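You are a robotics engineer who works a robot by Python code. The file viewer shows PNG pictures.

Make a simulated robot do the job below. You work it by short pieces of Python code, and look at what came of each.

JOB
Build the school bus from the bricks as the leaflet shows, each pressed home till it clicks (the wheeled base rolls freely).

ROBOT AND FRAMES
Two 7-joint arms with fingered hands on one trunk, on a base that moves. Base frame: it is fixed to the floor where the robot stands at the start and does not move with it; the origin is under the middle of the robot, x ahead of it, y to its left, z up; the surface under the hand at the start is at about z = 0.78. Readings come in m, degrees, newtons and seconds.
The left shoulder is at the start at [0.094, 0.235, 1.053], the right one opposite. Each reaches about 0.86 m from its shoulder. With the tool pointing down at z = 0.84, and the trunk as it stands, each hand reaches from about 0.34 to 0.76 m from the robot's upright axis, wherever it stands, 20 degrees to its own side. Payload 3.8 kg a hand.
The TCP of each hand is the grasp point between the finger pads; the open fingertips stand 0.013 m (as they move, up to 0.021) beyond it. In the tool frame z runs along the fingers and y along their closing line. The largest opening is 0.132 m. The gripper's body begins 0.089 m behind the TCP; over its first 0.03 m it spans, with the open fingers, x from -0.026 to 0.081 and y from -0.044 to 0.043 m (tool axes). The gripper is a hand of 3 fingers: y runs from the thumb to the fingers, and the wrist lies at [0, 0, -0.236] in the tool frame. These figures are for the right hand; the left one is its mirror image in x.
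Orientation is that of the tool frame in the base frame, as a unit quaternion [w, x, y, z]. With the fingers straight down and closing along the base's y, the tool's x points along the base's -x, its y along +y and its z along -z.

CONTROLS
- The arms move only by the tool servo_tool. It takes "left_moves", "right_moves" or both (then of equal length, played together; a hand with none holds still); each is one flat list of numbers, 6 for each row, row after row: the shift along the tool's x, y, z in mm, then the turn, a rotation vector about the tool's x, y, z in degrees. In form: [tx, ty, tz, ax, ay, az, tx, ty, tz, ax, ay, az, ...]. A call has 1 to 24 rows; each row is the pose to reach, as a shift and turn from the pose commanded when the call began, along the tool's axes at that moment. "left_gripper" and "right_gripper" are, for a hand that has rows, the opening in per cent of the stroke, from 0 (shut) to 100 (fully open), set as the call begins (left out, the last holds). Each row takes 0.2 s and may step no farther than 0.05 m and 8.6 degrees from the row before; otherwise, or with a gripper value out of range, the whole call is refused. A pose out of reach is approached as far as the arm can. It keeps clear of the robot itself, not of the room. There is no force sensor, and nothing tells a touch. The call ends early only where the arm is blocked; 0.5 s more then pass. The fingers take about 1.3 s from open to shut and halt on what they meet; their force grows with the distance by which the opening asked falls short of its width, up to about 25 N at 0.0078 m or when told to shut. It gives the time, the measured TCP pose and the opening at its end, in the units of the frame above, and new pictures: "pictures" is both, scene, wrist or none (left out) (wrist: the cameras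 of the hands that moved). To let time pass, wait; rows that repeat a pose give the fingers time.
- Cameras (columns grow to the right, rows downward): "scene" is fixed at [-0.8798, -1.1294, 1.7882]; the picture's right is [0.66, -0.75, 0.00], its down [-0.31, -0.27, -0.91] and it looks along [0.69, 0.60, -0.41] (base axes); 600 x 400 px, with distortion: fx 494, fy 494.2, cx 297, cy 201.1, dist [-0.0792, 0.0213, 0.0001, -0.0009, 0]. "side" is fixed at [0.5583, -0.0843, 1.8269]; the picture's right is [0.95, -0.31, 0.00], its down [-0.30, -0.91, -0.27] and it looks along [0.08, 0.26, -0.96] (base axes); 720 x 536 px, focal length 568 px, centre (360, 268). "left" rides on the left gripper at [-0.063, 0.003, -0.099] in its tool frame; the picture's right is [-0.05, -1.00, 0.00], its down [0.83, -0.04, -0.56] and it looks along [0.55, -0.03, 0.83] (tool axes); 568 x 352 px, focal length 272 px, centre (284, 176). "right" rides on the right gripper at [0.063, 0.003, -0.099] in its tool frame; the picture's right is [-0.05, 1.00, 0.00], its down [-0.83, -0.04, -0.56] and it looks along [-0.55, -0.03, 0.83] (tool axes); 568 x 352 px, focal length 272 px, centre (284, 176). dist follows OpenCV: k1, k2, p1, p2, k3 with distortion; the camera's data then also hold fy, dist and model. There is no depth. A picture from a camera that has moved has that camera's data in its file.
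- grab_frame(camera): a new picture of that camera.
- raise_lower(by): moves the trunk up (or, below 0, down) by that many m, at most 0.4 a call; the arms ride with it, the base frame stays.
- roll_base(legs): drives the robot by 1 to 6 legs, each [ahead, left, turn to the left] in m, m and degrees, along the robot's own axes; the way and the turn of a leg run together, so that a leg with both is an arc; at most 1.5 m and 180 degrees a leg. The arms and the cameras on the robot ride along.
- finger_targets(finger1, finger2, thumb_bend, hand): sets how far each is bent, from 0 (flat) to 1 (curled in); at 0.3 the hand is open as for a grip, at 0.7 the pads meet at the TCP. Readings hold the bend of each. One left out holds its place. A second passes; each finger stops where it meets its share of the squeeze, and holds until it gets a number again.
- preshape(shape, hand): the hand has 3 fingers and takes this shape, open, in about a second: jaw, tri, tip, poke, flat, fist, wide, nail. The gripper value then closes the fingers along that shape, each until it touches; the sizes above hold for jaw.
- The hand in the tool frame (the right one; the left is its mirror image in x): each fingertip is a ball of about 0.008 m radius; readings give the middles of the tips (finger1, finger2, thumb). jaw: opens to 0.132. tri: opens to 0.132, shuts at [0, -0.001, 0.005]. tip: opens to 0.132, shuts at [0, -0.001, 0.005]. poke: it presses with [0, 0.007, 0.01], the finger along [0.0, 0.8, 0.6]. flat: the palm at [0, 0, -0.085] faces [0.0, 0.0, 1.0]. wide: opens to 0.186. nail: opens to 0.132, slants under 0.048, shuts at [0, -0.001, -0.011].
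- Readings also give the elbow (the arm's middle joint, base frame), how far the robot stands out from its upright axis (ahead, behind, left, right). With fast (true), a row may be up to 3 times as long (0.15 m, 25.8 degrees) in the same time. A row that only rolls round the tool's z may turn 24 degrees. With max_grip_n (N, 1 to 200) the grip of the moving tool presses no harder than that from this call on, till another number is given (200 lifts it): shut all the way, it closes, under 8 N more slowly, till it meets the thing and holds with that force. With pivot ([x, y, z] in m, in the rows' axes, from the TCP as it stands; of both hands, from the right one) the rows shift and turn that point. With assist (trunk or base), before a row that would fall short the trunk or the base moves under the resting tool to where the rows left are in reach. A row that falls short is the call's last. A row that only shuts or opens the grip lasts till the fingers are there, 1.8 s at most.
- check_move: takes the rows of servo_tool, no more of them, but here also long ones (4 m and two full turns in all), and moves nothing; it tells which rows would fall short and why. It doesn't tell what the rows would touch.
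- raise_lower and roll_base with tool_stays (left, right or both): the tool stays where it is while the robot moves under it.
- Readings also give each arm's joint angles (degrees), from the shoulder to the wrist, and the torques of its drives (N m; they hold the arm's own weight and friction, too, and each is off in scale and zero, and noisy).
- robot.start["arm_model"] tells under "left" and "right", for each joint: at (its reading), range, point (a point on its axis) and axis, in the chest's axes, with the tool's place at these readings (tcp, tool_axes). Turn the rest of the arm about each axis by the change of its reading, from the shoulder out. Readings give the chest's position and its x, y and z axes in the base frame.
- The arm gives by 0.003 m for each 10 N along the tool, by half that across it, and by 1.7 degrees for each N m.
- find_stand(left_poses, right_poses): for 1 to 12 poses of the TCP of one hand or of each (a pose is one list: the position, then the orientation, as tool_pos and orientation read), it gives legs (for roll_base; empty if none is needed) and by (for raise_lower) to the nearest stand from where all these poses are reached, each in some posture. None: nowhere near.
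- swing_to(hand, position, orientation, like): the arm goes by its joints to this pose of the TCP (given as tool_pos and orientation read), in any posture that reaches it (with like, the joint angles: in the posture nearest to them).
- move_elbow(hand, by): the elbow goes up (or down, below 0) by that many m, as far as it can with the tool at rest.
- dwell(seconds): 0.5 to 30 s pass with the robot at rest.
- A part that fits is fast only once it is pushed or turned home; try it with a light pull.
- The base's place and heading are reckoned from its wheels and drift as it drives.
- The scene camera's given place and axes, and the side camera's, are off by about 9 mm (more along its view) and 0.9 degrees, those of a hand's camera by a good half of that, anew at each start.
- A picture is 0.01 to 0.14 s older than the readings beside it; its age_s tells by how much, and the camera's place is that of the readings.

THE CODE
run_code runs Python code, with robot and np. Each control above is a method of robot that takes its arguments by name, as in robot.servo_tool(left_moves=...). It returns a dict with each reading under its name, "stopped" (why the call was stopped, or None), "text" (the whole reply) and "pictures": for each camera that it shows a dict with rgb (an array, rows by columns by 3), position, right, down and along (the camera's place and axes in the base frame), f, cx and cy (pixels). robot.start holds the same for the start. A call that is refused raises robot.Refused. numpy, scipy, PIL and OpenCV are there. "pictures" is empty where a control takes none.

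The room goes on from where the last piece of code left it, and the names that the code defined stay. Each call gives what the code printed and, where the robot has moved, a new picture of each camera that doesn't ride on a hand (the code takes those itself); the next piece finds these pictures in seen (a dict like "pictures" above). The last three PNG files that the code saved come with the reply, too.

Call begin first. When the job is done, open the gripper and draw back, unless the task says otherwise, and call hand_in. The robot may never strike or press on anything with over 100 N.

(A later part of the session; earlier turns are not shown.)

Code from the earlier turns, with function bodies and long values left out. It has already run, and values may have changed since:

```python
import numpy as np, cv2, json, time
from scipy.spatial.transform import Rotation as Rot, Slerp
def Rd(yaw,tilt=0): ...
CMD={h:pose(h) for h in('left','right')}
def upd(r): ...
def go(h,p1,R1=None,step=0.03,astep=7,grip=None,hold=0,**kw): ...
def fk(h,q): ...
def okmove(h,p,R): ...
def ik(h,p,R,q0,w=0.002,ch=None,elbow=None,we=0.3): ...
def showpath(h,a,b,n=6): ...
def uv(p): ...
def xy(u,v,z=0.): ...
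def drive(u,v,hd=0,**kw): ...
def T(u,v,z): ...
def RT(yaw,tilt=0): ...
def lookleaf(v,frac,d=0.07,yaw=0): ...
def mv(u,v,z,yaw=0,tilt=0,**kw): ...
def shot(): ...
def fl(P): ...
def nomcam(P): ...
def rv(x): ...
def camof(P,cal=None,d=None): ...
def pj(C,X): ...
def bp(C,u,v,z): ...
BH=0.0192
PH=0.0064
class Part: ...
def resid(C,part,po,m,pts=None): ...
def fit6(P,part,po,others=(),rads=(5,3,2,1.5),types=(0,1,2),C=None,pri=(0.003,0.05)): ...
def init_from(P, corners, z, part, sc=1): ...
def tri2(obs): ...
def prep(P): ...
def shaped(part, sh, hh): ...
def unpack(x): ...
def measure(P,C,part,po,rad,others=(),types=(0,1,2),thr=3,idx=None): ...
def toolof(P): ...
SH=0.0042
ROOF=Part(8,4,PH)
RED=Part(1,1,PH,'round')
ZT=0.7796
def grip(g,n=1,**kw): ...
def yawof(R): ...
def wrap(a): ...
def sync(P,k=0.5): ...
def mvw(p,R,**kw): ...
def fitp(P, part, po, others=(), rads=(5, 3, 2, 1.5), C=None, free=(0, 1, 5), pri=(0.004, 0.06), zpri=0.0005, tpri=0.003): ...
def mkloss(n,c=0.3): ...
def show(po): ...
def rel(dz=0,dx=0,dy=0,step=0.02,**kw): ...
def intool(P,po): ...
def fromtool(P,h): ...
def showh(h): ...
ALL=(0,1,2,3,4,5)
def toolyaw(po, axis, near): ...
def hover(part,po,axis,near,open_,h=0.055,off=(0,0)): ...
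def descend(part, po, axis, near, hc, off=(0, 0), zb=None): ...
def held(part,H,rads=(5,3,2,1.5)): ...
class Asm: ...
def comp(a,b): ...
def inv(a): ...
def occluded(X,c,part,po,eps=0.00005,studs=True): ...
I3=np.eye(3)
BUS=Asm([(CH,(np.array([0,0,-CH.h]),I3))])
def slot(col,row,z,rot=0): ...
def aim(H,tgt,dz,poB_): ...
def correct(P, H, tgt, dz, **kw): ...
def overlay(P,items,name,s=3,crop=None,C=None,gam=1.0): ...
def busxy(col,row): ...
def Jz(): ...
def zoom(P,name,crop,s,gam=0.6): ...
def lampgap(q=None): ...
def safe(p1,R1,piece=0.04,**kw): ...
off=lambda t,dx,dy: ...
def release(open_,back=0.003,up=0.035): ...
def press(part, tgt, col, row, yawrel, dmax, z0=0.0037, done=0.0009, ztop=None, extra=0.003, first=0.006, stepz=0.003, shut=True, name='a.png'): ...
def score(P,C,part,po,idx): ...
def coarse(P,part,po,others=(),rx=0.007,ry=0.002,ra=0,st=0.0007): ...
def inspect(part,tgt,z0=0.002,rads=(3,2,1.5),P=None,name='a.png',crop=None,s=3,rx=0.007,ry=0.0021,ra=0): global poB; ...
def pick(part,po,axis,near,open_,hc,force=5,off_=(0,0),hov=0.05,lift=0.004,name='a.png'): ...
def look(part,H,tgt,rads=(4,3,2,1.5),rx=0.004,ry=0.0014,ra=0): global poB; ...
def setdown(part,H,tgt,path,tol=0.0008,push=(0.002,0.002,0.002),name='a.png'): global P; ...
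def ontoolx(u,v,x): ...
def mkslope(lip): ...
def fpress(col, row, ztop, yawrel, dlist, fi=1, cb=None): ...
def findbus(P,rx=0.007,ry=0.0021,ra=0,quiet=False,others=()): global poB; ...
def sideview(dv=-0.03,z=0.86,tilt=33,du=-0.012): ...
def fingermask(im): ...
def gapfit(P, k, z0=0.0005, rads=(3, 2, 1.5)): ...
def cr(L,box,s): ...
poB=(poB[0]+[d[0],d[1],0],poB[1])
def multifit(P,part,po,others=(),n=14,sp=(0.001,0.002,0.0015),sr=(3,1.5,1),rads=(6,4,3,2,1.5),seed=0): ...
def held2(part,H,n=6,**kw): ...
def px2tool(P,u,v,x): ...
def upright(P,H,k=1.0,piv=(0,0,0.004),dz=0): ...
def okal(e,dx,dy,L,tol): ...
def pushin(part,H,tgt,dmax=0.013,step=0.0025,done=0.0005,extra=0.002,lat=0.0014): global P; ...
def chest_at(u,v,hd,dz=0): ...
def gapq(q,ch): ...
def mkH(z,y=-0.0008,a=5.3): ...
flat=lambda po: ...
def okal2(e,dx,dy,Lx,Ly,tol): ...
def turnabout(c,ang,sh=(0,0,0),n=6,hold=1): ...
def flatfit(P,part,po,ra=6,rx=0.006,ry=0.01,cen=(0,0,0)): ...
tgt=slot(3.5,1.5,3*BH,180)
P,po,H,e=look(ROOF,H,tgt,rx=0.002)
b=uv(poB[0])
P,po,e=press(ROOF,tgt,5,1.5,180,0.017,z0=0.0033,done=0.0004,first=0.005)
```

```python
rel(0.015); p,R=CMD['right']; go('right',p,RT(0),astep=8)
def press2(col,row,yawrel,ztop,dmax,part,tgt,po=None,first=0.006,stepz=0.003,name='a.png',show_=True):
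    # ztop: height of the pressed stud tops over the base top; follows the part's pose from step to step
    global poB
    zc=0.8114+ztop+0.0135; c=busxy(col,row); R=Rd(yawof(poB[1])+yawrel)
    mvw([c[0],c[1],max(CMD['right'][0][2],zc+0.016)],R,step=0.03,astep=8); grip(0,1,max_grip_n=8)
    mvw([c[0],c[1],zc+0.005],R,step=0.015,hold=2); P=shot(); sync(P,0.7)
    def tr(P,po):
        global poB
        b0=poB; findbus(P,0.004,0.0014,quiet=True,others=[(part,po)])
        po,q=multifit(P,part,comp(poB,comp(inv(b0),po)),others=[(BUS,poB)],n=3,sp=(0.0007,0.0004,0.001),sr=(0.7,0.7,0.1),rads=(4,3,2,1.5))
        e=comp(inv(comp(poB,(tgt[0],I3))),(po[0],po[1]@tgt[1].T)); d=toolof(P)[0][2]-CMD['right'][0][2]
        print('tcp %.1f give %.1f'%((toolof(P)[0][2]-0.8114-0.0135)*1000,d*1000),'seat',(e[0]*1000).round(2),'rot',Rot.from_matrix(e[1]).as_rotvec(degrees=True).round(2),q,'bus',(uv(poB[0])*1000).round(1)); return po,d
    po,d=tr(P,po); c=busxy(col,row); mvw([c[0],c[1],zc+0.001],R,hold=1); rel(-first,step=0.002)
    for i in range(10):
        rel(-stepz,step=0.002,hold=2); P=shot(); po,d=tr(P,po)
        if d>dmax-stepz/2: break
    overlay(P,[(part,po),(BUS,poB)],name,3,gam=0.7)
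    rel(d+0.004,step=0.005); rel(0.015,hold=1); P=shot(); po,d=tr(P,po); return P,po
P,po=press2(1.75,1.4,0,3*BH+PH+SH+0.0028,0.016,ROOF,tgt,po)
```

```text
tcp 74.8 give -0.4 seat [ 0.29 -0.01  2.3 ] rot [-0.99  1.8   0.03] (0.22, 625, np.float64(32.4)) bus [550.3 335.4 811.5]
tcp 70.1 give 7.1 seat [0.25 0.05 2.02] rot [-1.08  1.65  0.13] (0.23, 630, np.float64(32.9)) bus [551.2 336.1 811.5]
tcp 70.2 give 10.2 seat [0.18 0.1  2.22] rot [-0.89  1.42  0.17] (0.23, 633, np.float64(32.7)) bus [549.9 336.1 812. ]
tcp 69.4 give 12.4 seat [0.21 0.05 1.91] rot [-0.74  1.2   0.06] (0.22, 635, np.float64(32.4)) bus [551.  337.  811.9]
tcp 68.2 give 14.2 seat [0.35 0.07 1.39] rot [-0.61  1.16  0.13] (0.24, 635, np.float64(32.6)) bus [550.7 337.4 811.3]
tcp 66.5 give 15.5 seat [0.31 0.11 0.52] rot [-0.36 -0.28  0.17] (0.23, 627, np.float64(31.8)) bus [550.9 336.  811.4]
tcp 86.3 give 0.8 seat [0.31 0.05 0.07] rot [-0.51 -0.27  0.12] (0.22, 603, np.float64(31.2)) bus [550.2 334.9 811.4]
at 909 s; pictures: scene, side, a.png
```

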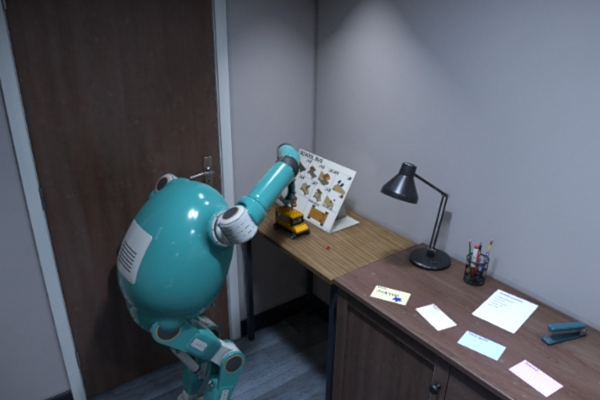

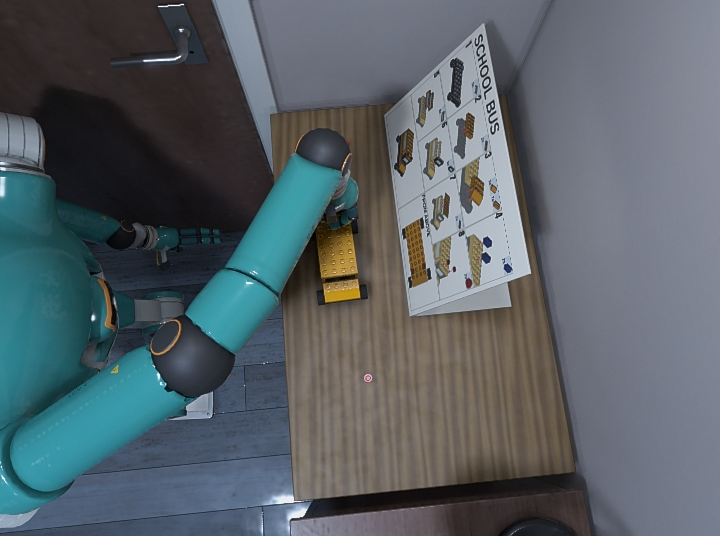

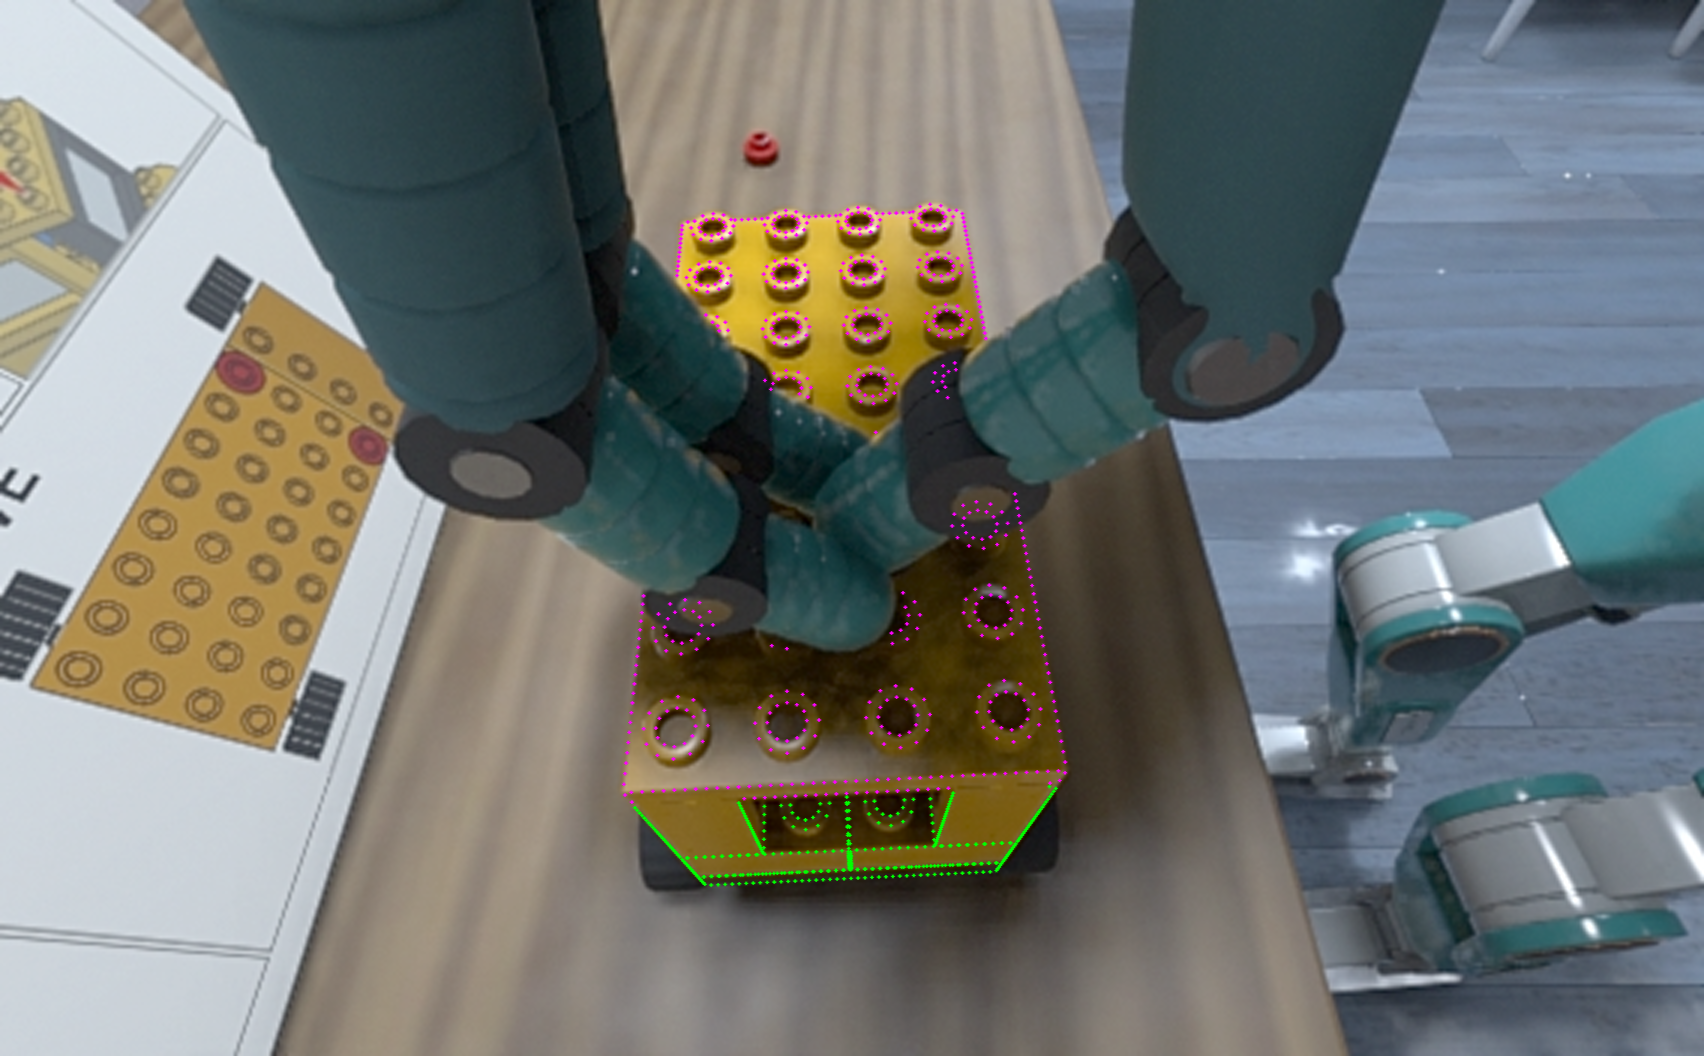

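```python
BUS.add(ROOF,tgt); rel(0.015)
def nearview(dv=0.0,z=0.872,du=-0.06,tilt=32):
    b=uv(poB[0]); mv(b[0]-0.03,b[1]+dv,max(0.94,CMD['right'][0][2]),0,0,grip=100,astep=8)
    mv(b[0]+du,b[1]+dv,0.93,0,15); mv(b[0]+du,b[1]+dv,z,0,tilt,hold=2); P=shot(); findbus(P); return P
P=nearview(0.012); gapfit(P,10); zoom(P,'a.png',(130,60,440,300),5,0.6)
```

```text
bus uvz [549.7 335.7 812.6] yaw -87.59 tilt [0.09 0.04] (0.42, 1654)
item 10 gap 0.74 mm tilt [-0.47 -0.22] 0.31 882
at 915 s; pictures: scene, side, a.png
```

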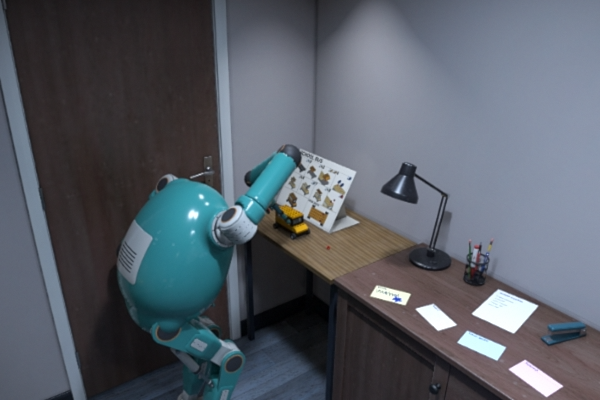

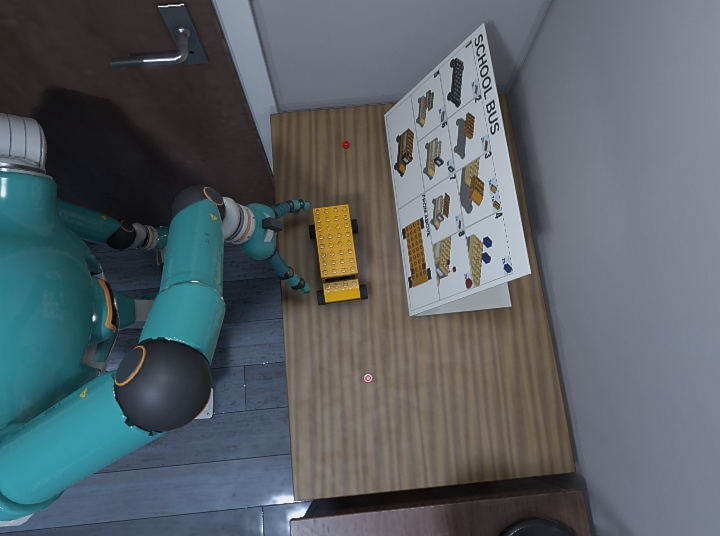

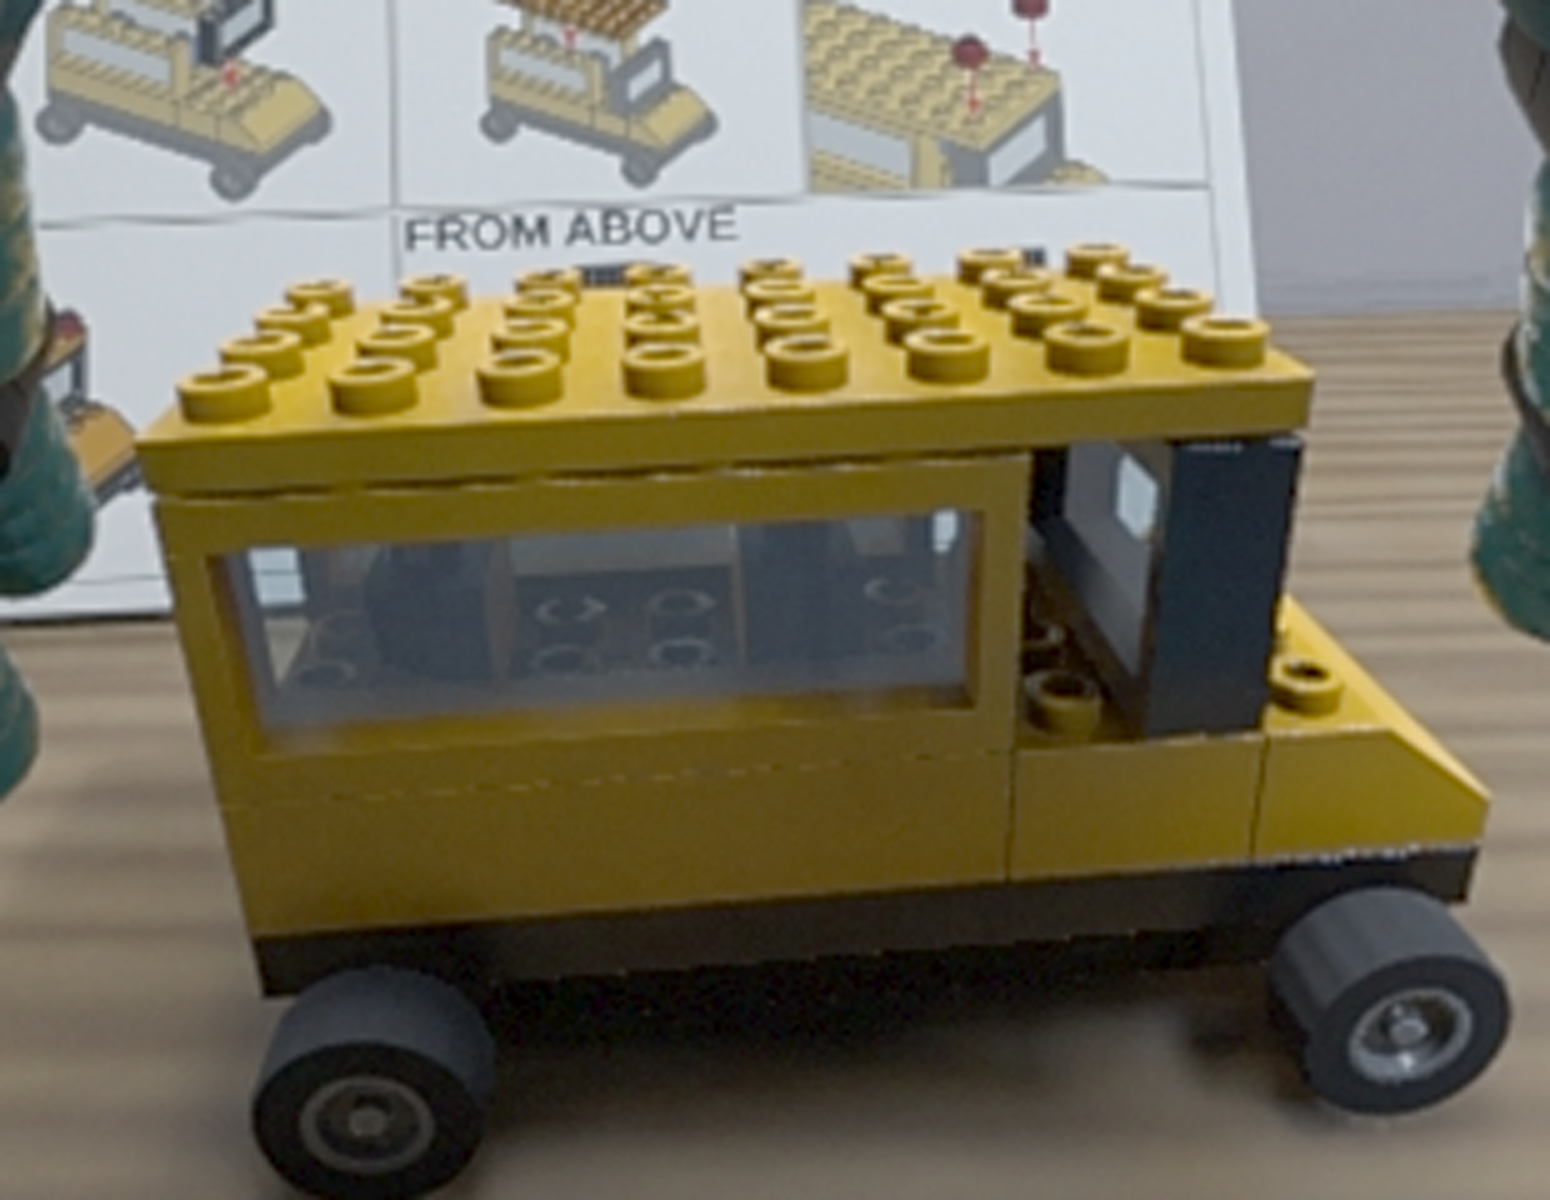

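```python
BUS.items.pop(); BUS.build()
b=uv(poB[0]); mv(b[0]-0.06,b[1]+0.012,0.935,0,15); mv(b[0]-0.02,b[1],0.94,30,0,grip=0)
po=comp(poB,(tgt[0]+[0,0,0.0007],tgt[1]))
P,po=press2(5.25,0.1,180,3*BH+PH+SH+0.001,0.0165,ROOF,tgt,po)
```

```text
tcp 73.4 give -0.2 seat [-0.09  0.34  0.26] rot [-0.27 -0.08 -0.17] (0.21, 684, np.float64(34.6)) bus [550.6 335.1 811.4]
tcp 69.4 give 8.2 seat [-0.06  0.13  1.41] rot [-0.42 -0.12 -0.19] (0.21, 709, np.float64(34.6)) bus [549.9 334.5 811.6]
tcp 68.3 give 10.1 seat [-0.15  0.4   1.45] rot [-0.46 -0.11 -0.43] (0.21, 711, np.float64(35.1)) bus [550.2 335.2 810.9]
tcp 68.0 give 12.8 seat [-0.1   0.13  1.4 ] rot [-0.43 -0.11 -0.22] (0.22, 710, np.float64(34.9)) bus [550.4 335.4 811. ]
tcp 67.9 give 15.7 seat [-0.1   0.32  1.59] rot [ 0.13  0.34 -0.37] (0.21, 709, np.float64(35.2)) bus [550.3 335.7 811.5]
tcp 88.7 give 1.8 seat [-0.16  0.43  0.32] rot [ 0.27  0.4  -0.2 ] (0.21, 641, np.float64(33.4)) bus [550.2 333.7 811.8]
at 930 s; pictures: scene, side, a.png
```

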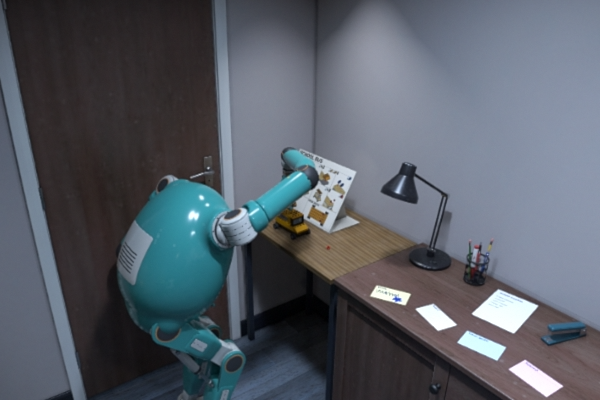

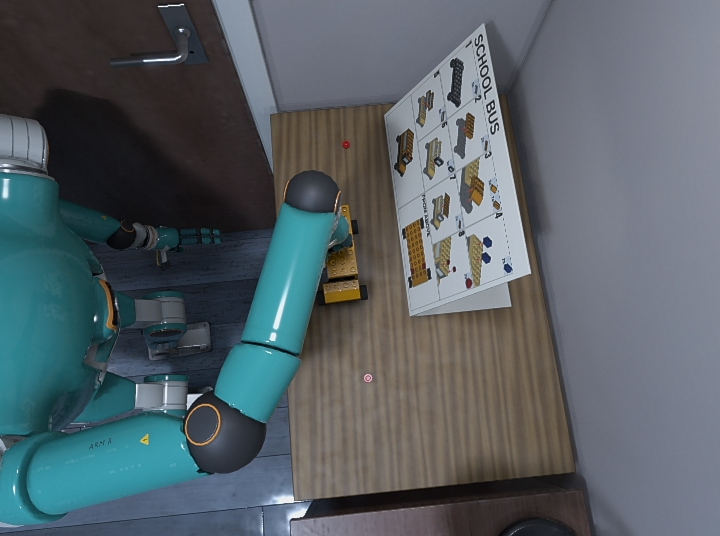

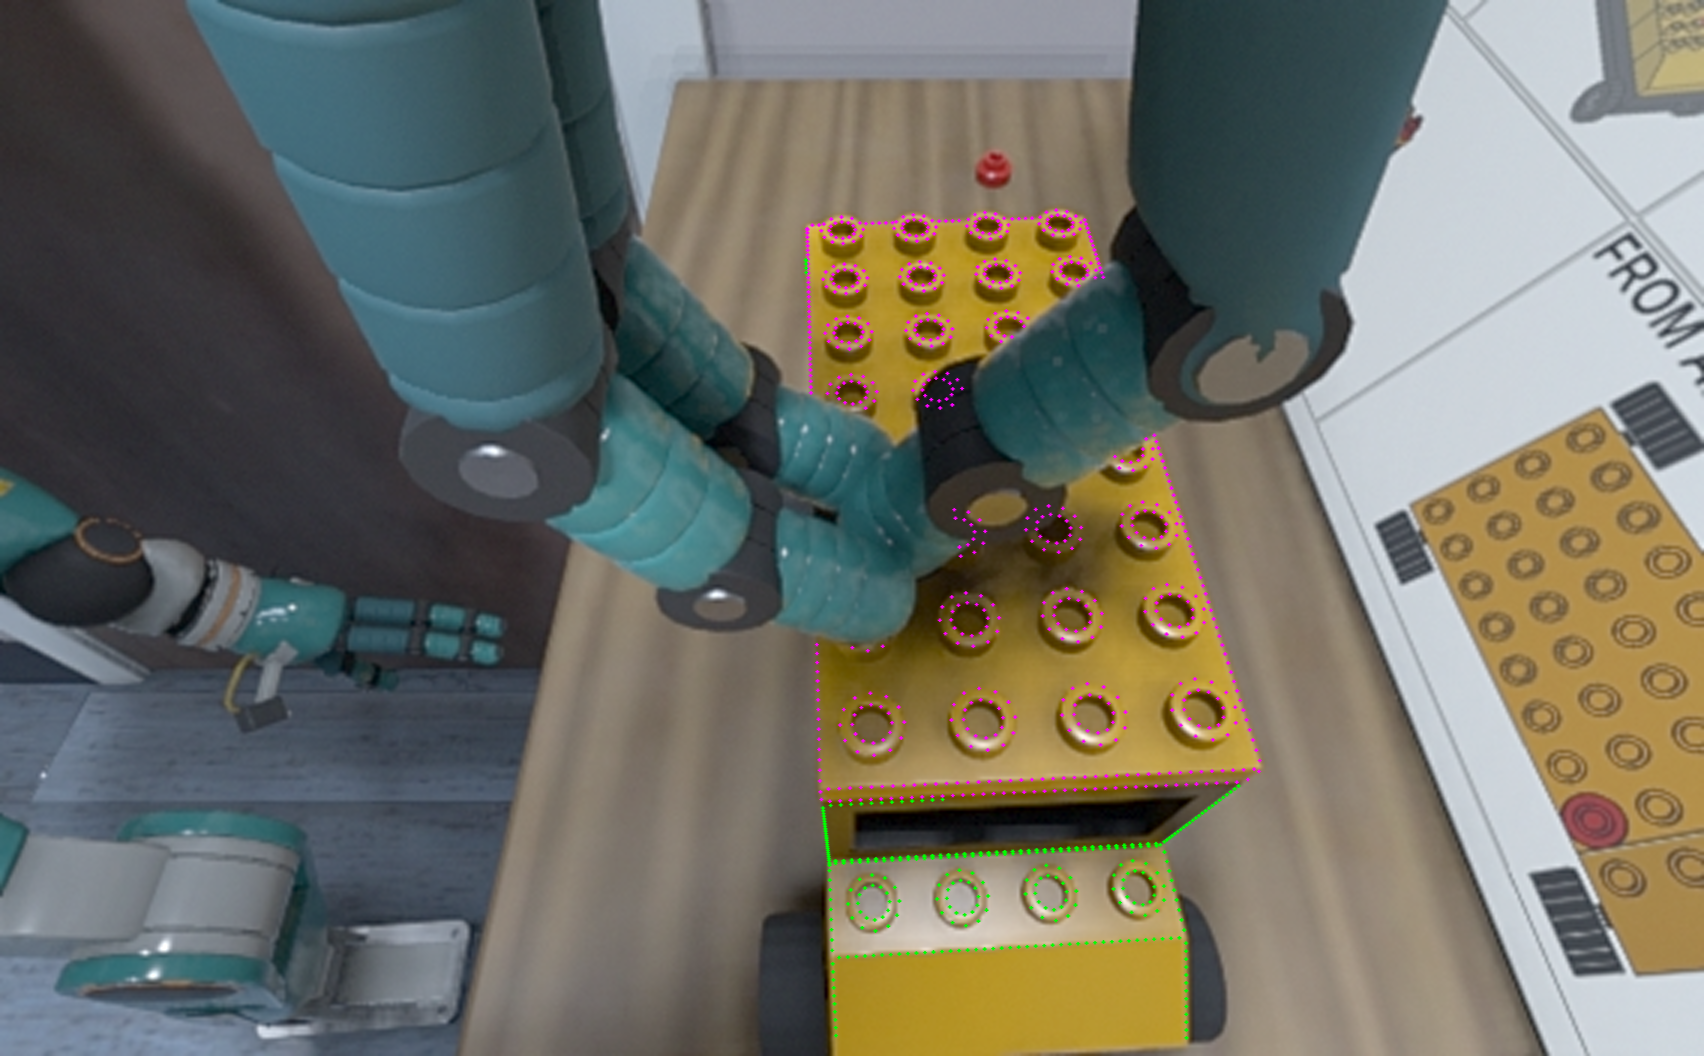

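```python
BUS.add(ROOF,tgt)
def press3(col,row,yawrel,ztop,dmax,first=0.009,stepz=0.002):
    zc=0.8114+ztop+0.0135; c=busxy(col,row); R=Rd(yawof(poB[1])+yawrel)
    mvw([c[0],c[1],max(CMD['right'][0][2],zc+0.016)],R,step=0.03,astep=8); grip(0,1,max_grip_n=8)
    mvw([c[0],c[1],zc+0.005],R,step=0.015,hold=2); P=shot(); sync(P,0.7); findbus(P,0.004,0.0014)
    c=busxy(col,row); mvw([c[0],c[1],zc+0.001],R,hold=1); rel(-first,step=0.002); po=comp(poB,tgt)
    for i in range(12):
        r=rel(-stepz,step=0.002,hold=2); P=shot(); d=toolof(P)[0][2]-CMD['right'][0][2]
        po,q=fitp(P,ROOF,po,free=ALL,rads=(4,3,2,1.5))
        print('tcp %.1f give %.1f'%((toolof(P)[0][2]-0.8114-0.0135)*1000,d*1000),'roof',show(po),'in tool z %.2f'%(intool(P,po)[0][2]*1000),q)
        if d>dmax-stepz/2: break
    Pp=P; rel(d+0.004,step=0.005); rel(0.015,hold=1); P=shot(); findbus(P,0.004,0.0014); return Pp
Pp=press3(3.25,1.6,180,3*BH+PH+SH+0.0005,0.0215,first=0.011); zoom(Pp,'b.png',None,2,0.7)
P=nearview(0.012); gapfit(P,10); zoom(P,'a.png',(130,60,440,300),5,0.6)
```

```text
bus uvz [550.4 334.3 812.5] yaw -87.30 tilt [-0.   -0.04] (0.29, 546)
tcp 68.4 give 11.7 roof uvz [550.8 349.3 870.5] yaw 92.77 tilt [-0.2  -0.25] in tool z 22.81 (0.26, 551)
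tcp 68.1 give 13.4 roof uvz [550.4 349.5 870.2] yaw 92.76 tilt [-0.23 -0.28] in tool z 22.75 (0.25, 552)
tcp 67.7 give 15.0 roof uvz [550.6 350.7 869.9] yaw 92.64 tilt [-0.49 -0.28] in tool z 22.65 (0.26, 558)
tcp 67.2 give 16.5 roof uvz [550.3 350.3 869.5] yaw 92.79 tilt [-0.32 -0.37] in tool z 22.53 (0.29, 561)
tcp 66.9 give 18.2 roof uvz [550.3 352.7 869.5] yaw 92.80 tilt [ 0.12 -0.33] in tool z 22.20 (0.26, 549)
tcp 66.9 give 20.2 roof uvz [549.5 352.9 869.5] yaw 92.85 tilt [ 0.02 -0.34] in tool z 22.16 (0.27, 556)
tcp 66.2 give 21.5 roof uvz [550.6 353.3 869. ] yaw 92.72 tilt [ 0.07 -0.3 ] in tool z 22.05 (0.27, 561)
bus uvz [551.  334.  811.9] yaw -87.23 tilt [-0.   -0.02] (0.28, 518)
bus uvz [550.5 333.  811.9] yaw -87.56 tilt [ 0.04 -0.02] (0.31, 1728)
item 10 gap 0.34 mm tilt [-0.01  0.28] 0.27 879
at 948 s; pictures: scene, side, b.png, a.png
```

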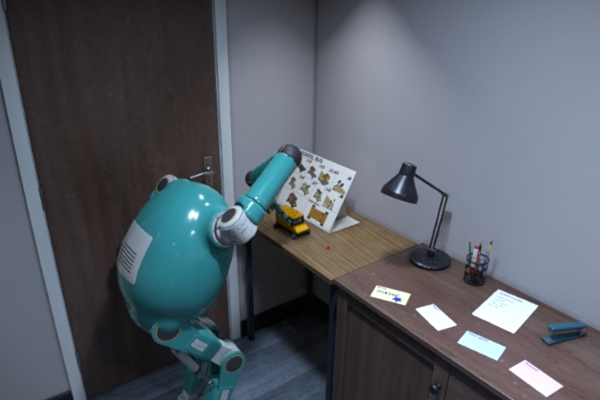

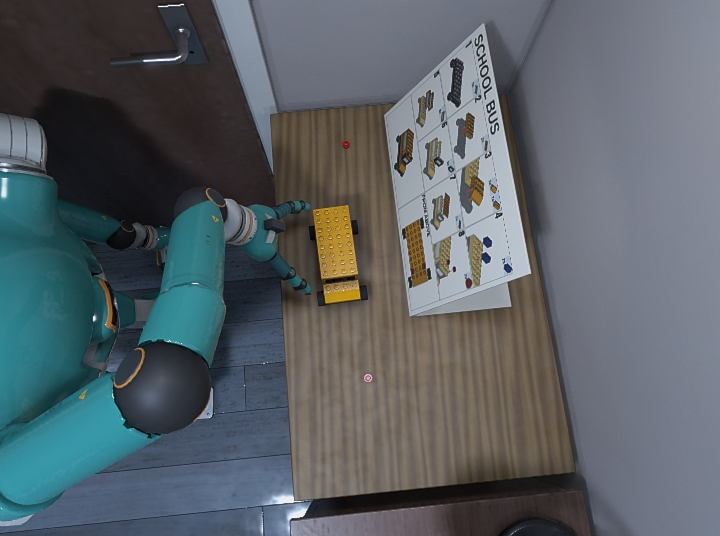

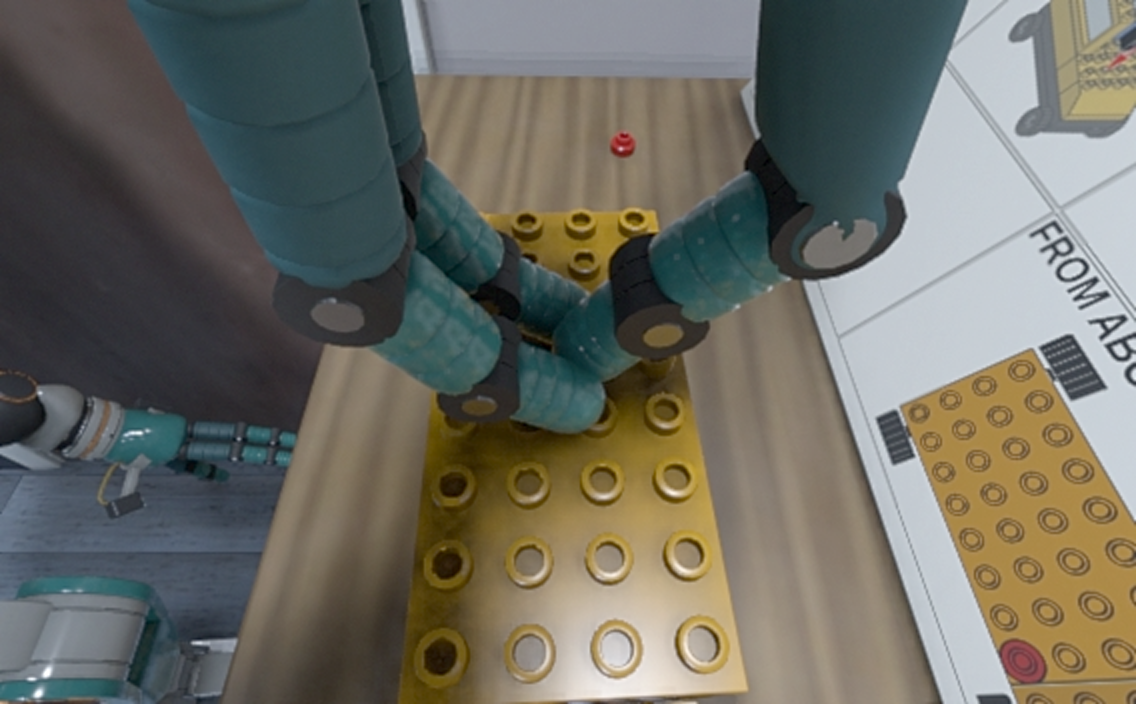

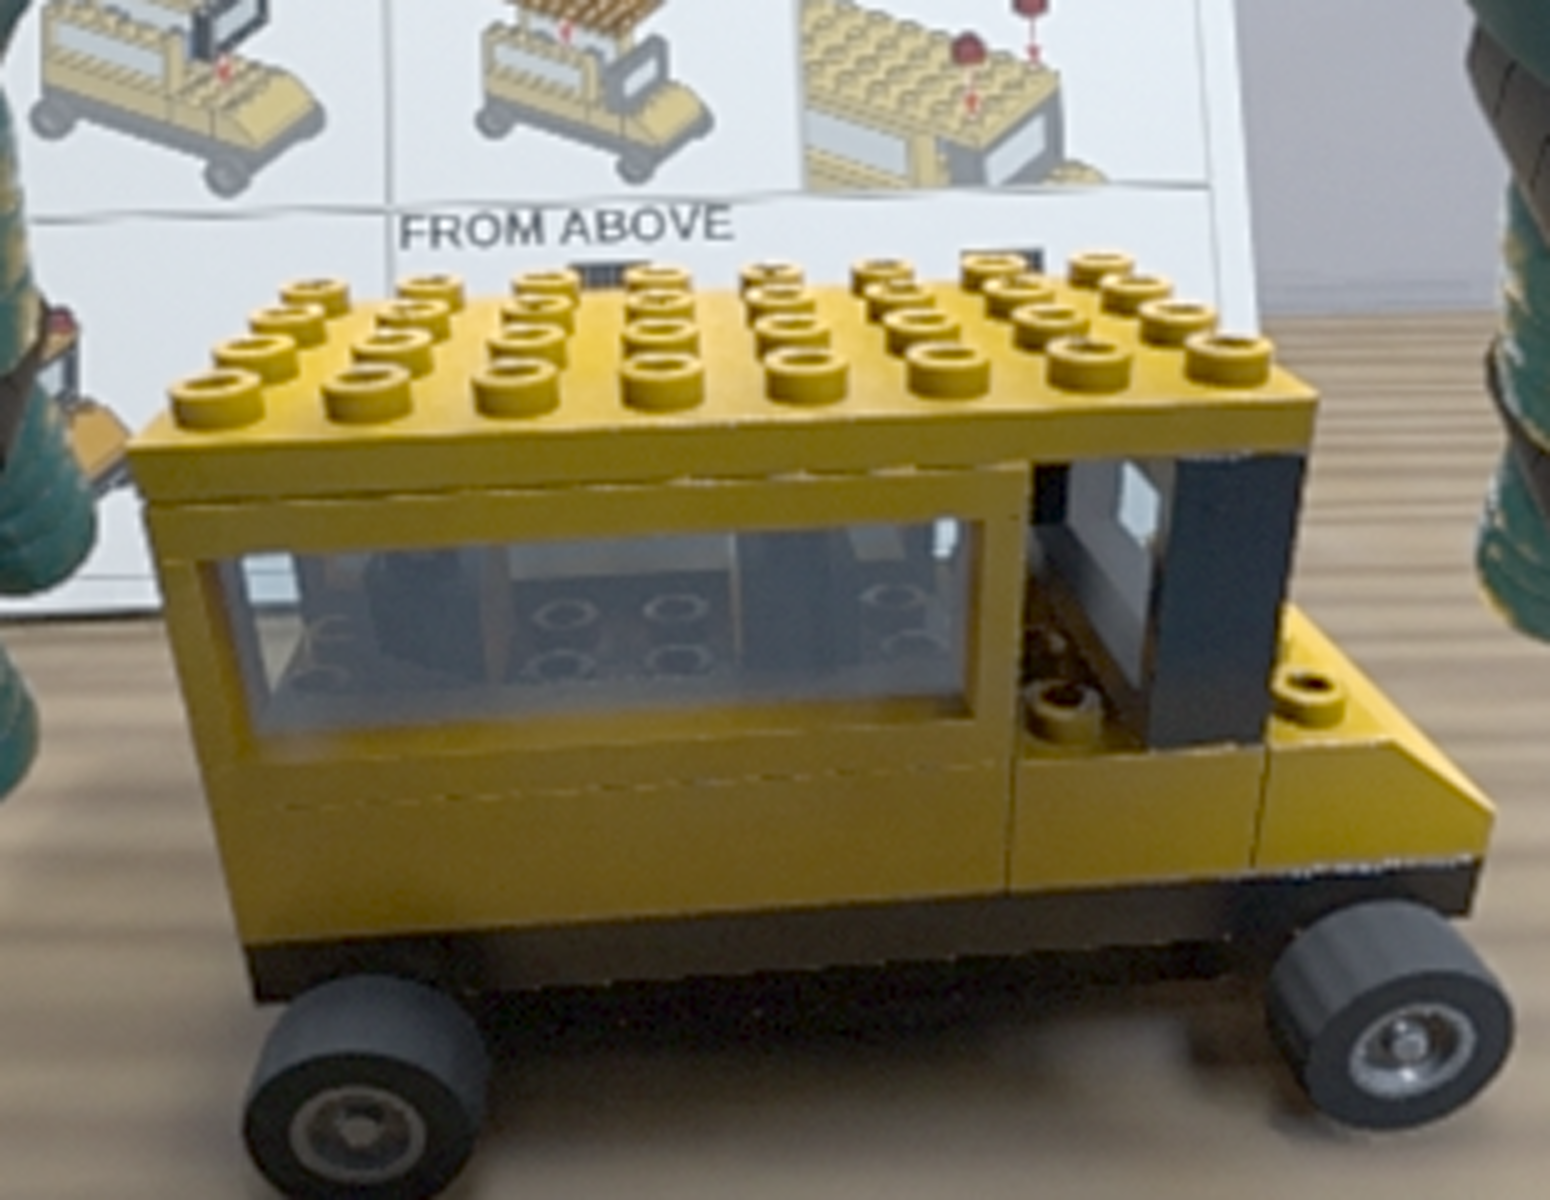

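```python
b=uv(poB[0]); mv(b[0]-0.06,b[1]+0.012,0.935,0,15); mv(b[0]-0.02,b[1]+0.02,0.94,-30,0,grip=0)
Pp=press3(2.25,1.5,0,3*BH+PH+SH+0.0004,0.021,first=0.012); zoom(Pp,'b.png',None,2,0.7)
P=nearview(0.012); gapfit(P,10); zoom(P,'a.png',(130,60,440,300),5,0.6)
```

```text
bus uvz [550.7 333.3 812.4] yaw -87.24 tilt [-0.01 -0.21] (0.26, 906)
tcp 67.9 give 12.3 roof uvz [550.5 349.4 869.4] yaw 92.74 tilt [-0.04 -0.85] in tool z 23.26 (0.39, 532)
tcp 67.5 give 13.9 roof uvz [550.6 349.5 869.4] yaw 92.74 tilt [-0.17 -0.77] in tool z 22.84 (0.38, 529)
tcp 67.1 give 15.5 roof uvz [550.6 349.7 869.3] yaw 92.71 tilt [-0.11 -0.75] in tool z 22.52 (0.4, 537)
tcp 66.2 give 16.6 roof uvz [551.  350.1 868.5] yaw 92.76 tilt [-0.19 -0.77] in tool z 22.26 (0.39, 525)
tcp 65.7 give 18.1 roof uvz [551.  351.6 869. ] yaw 92.74 tilt [-0.1  -0.14] in tool z 21.35 (0.25, 639)
tcp 65.9 give 20.3 roof uvz [550.2 352.2 869.5] yaw 92.83 tilt [-0.2   0.04] in tool z 21.12 (0.26, 639)
bus uvz [551.1 334.5 811.8] yaw -87.33 tilt [ 0.   -0.13] (0.24, 898)
bus uvz [550.7 332.8 812.2] yaw -87.58 tilt [-0.03  0.03] (0.31, 1721)
item 10 gap 0.05 mm tilt [-0.09  0.02] 0.29 852
at 971 s; pictures: scene, side, b.png, a.png
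```

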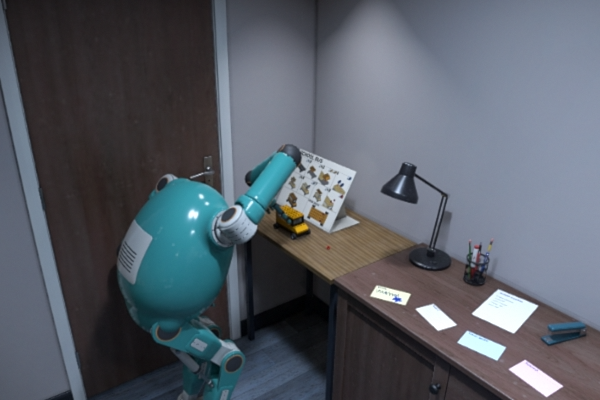

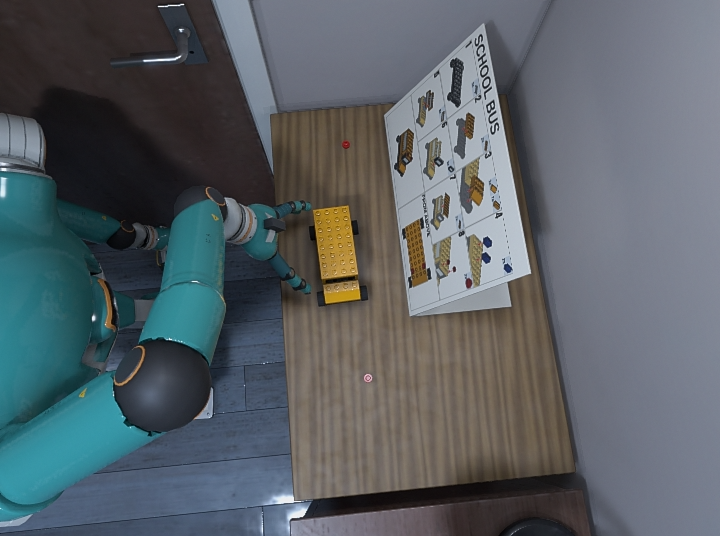

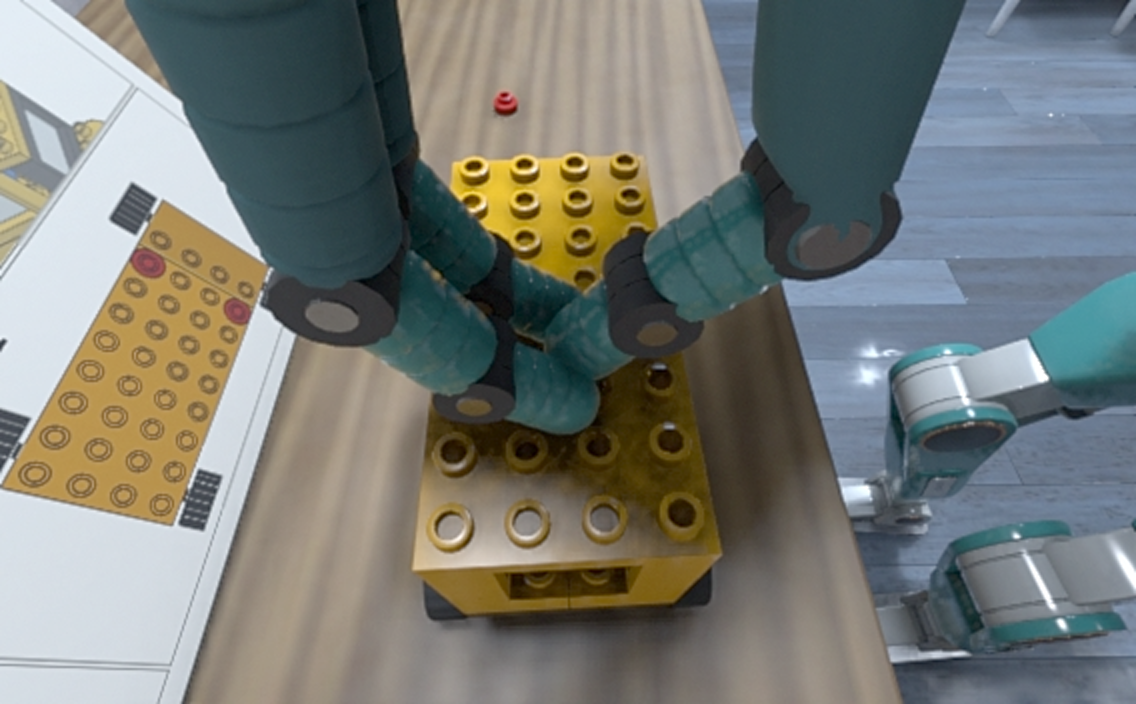

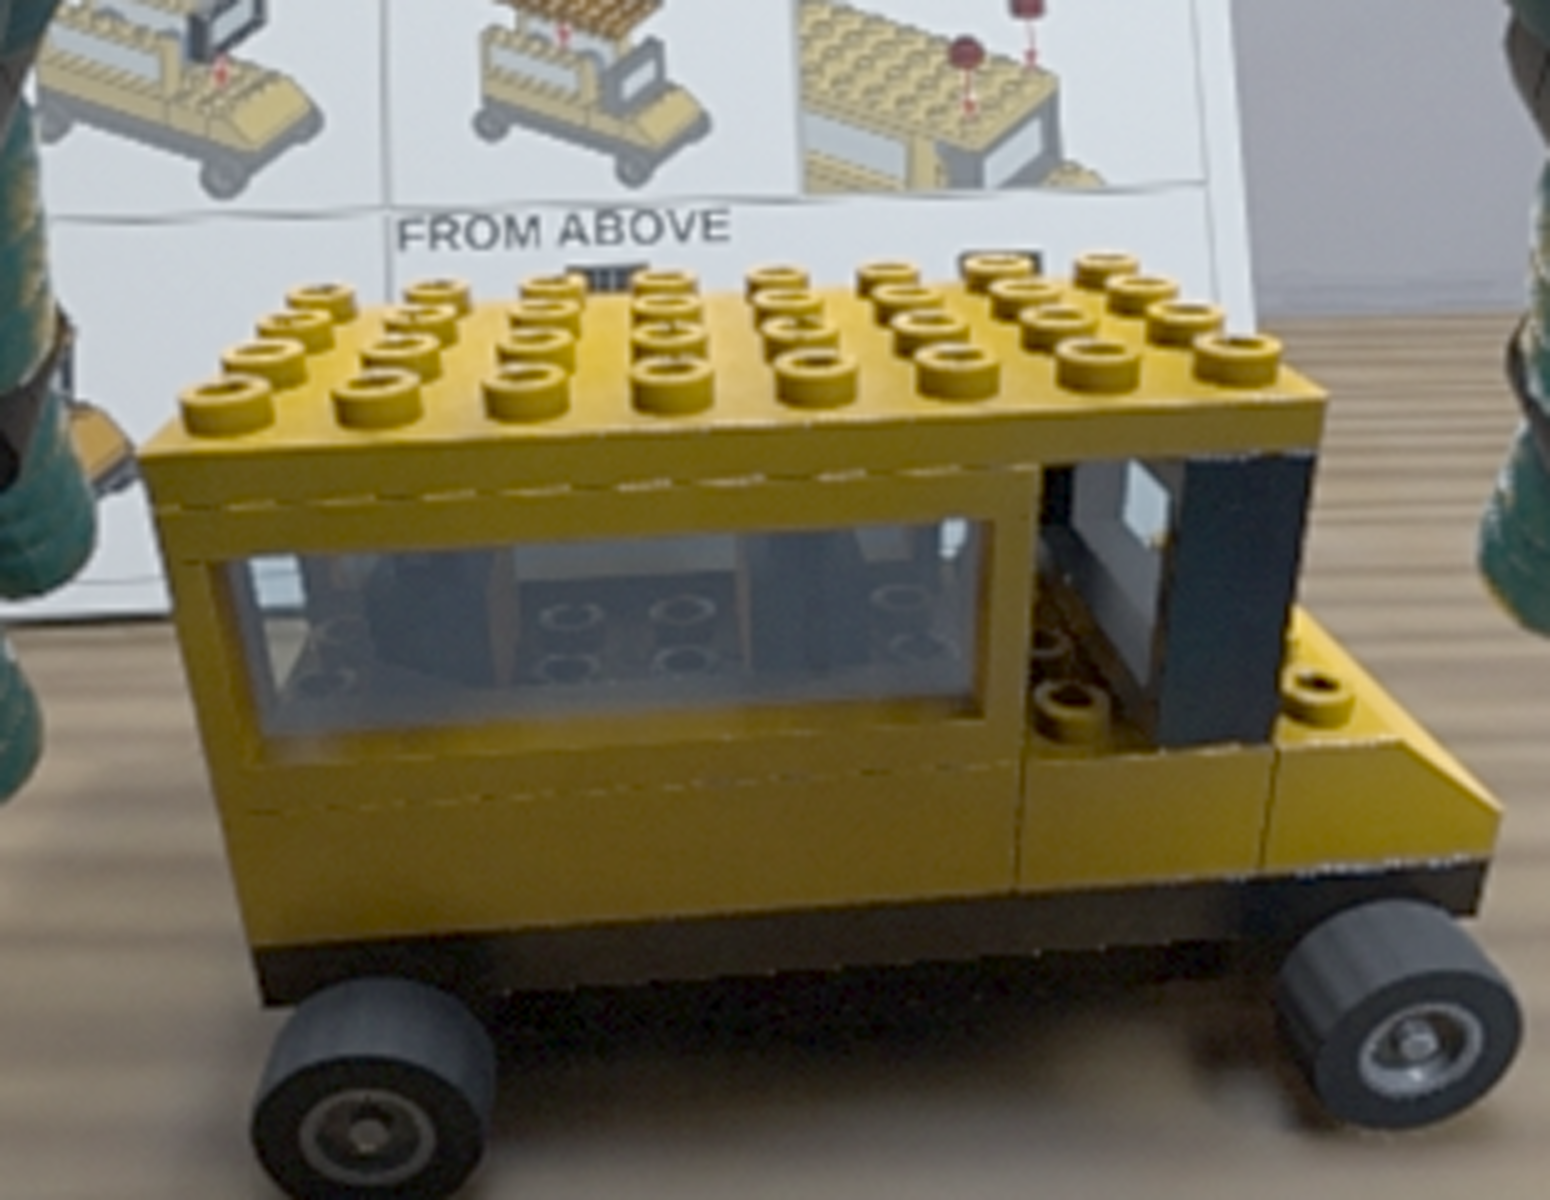

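```python
b=uv(poB[0]); mv(b[0]-0.06,b[1]+0.012,0.935,0,15); mv(0.54,0.2,0.94,0,0)
r=upd(robot.preshape(shape='nail',hand='right')); grip(18,2,max_grip_n=5)
safe(T(0.586,0.114,0.86),RT(2)); r=safe(T(0.586,0.114,0.815),RT(2),hold=2); print(r['right_fingertips'])
P=shot(); prep(P); sync(P,0.7)
def redblob(P,near=None):
    a=P['im'].astype(float); m=((a[...,0]>a[...,1]*1.7+8)&(a[...,0]>a[...,2]*1.5+5)).astype(np.uint8)
    n,lab,st,cen=cv2.connectedComponentsWithStats(m); ks=[k for k in range(1,n) if st[k,4]>25]
    k=min(ks,key=lambda k:np.linalg.norm(cen[k]-near)); return cen[k],st[k]
C=camof(P); cen,st=redblob(P,pj(C,T(0.588,0.114,ZT+0.005)[None])[0]); c=bp(C,cen[0],cen[1],ZT+0.005); print(uv(c),st)
po=(np.r_[c[:2],ZT],I3); po,q=fitp(P,RED,po,free=(0,1),rads=(3,2,1.5)); print(show(po),q,showh(intool(P,po)))
x,y=int(cen[0]),int(cen[1]); overlay(P,[(RED,po)],'a.png',14,(x-35,y-30,x+35,y+30),gam=0.7); zoom(P,'b.png',None,2,0.7)
```

```text
at [0.5874 0.1138 0.8615] elbow [ 0.3925 -0.1034  1.1652] gap 0.115 [134.6, 55.6, -104.8, 85.7, 112.7, -74.8, -39.2]
at [0.588  0.1136 0.8157] elbow [ 0.401  -0.101   1.1416] gap 0.109 [130.0, 54.4, -105.2, 86.2, 109.3, -70.7, -37.9]
[[0.0128, 0.02, -0.0108], [-0.012, 0.02, -0.0105], [0.0, -0.0209, -0.0124]]
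[0.5871 0.1146 0.7846] [269 191  29  29 646]
uvz [588.4 114.6 779.7] yaw 12.70 tilt [-0.01 -0.  ] (0.15, 70) in tool [-0.44  1.09 36.11] up [0.14 0.01] xaxis [-0.9833  0.1819 -0.0025]
at 981 s; pictures: scene, side, a.png, b.png
```

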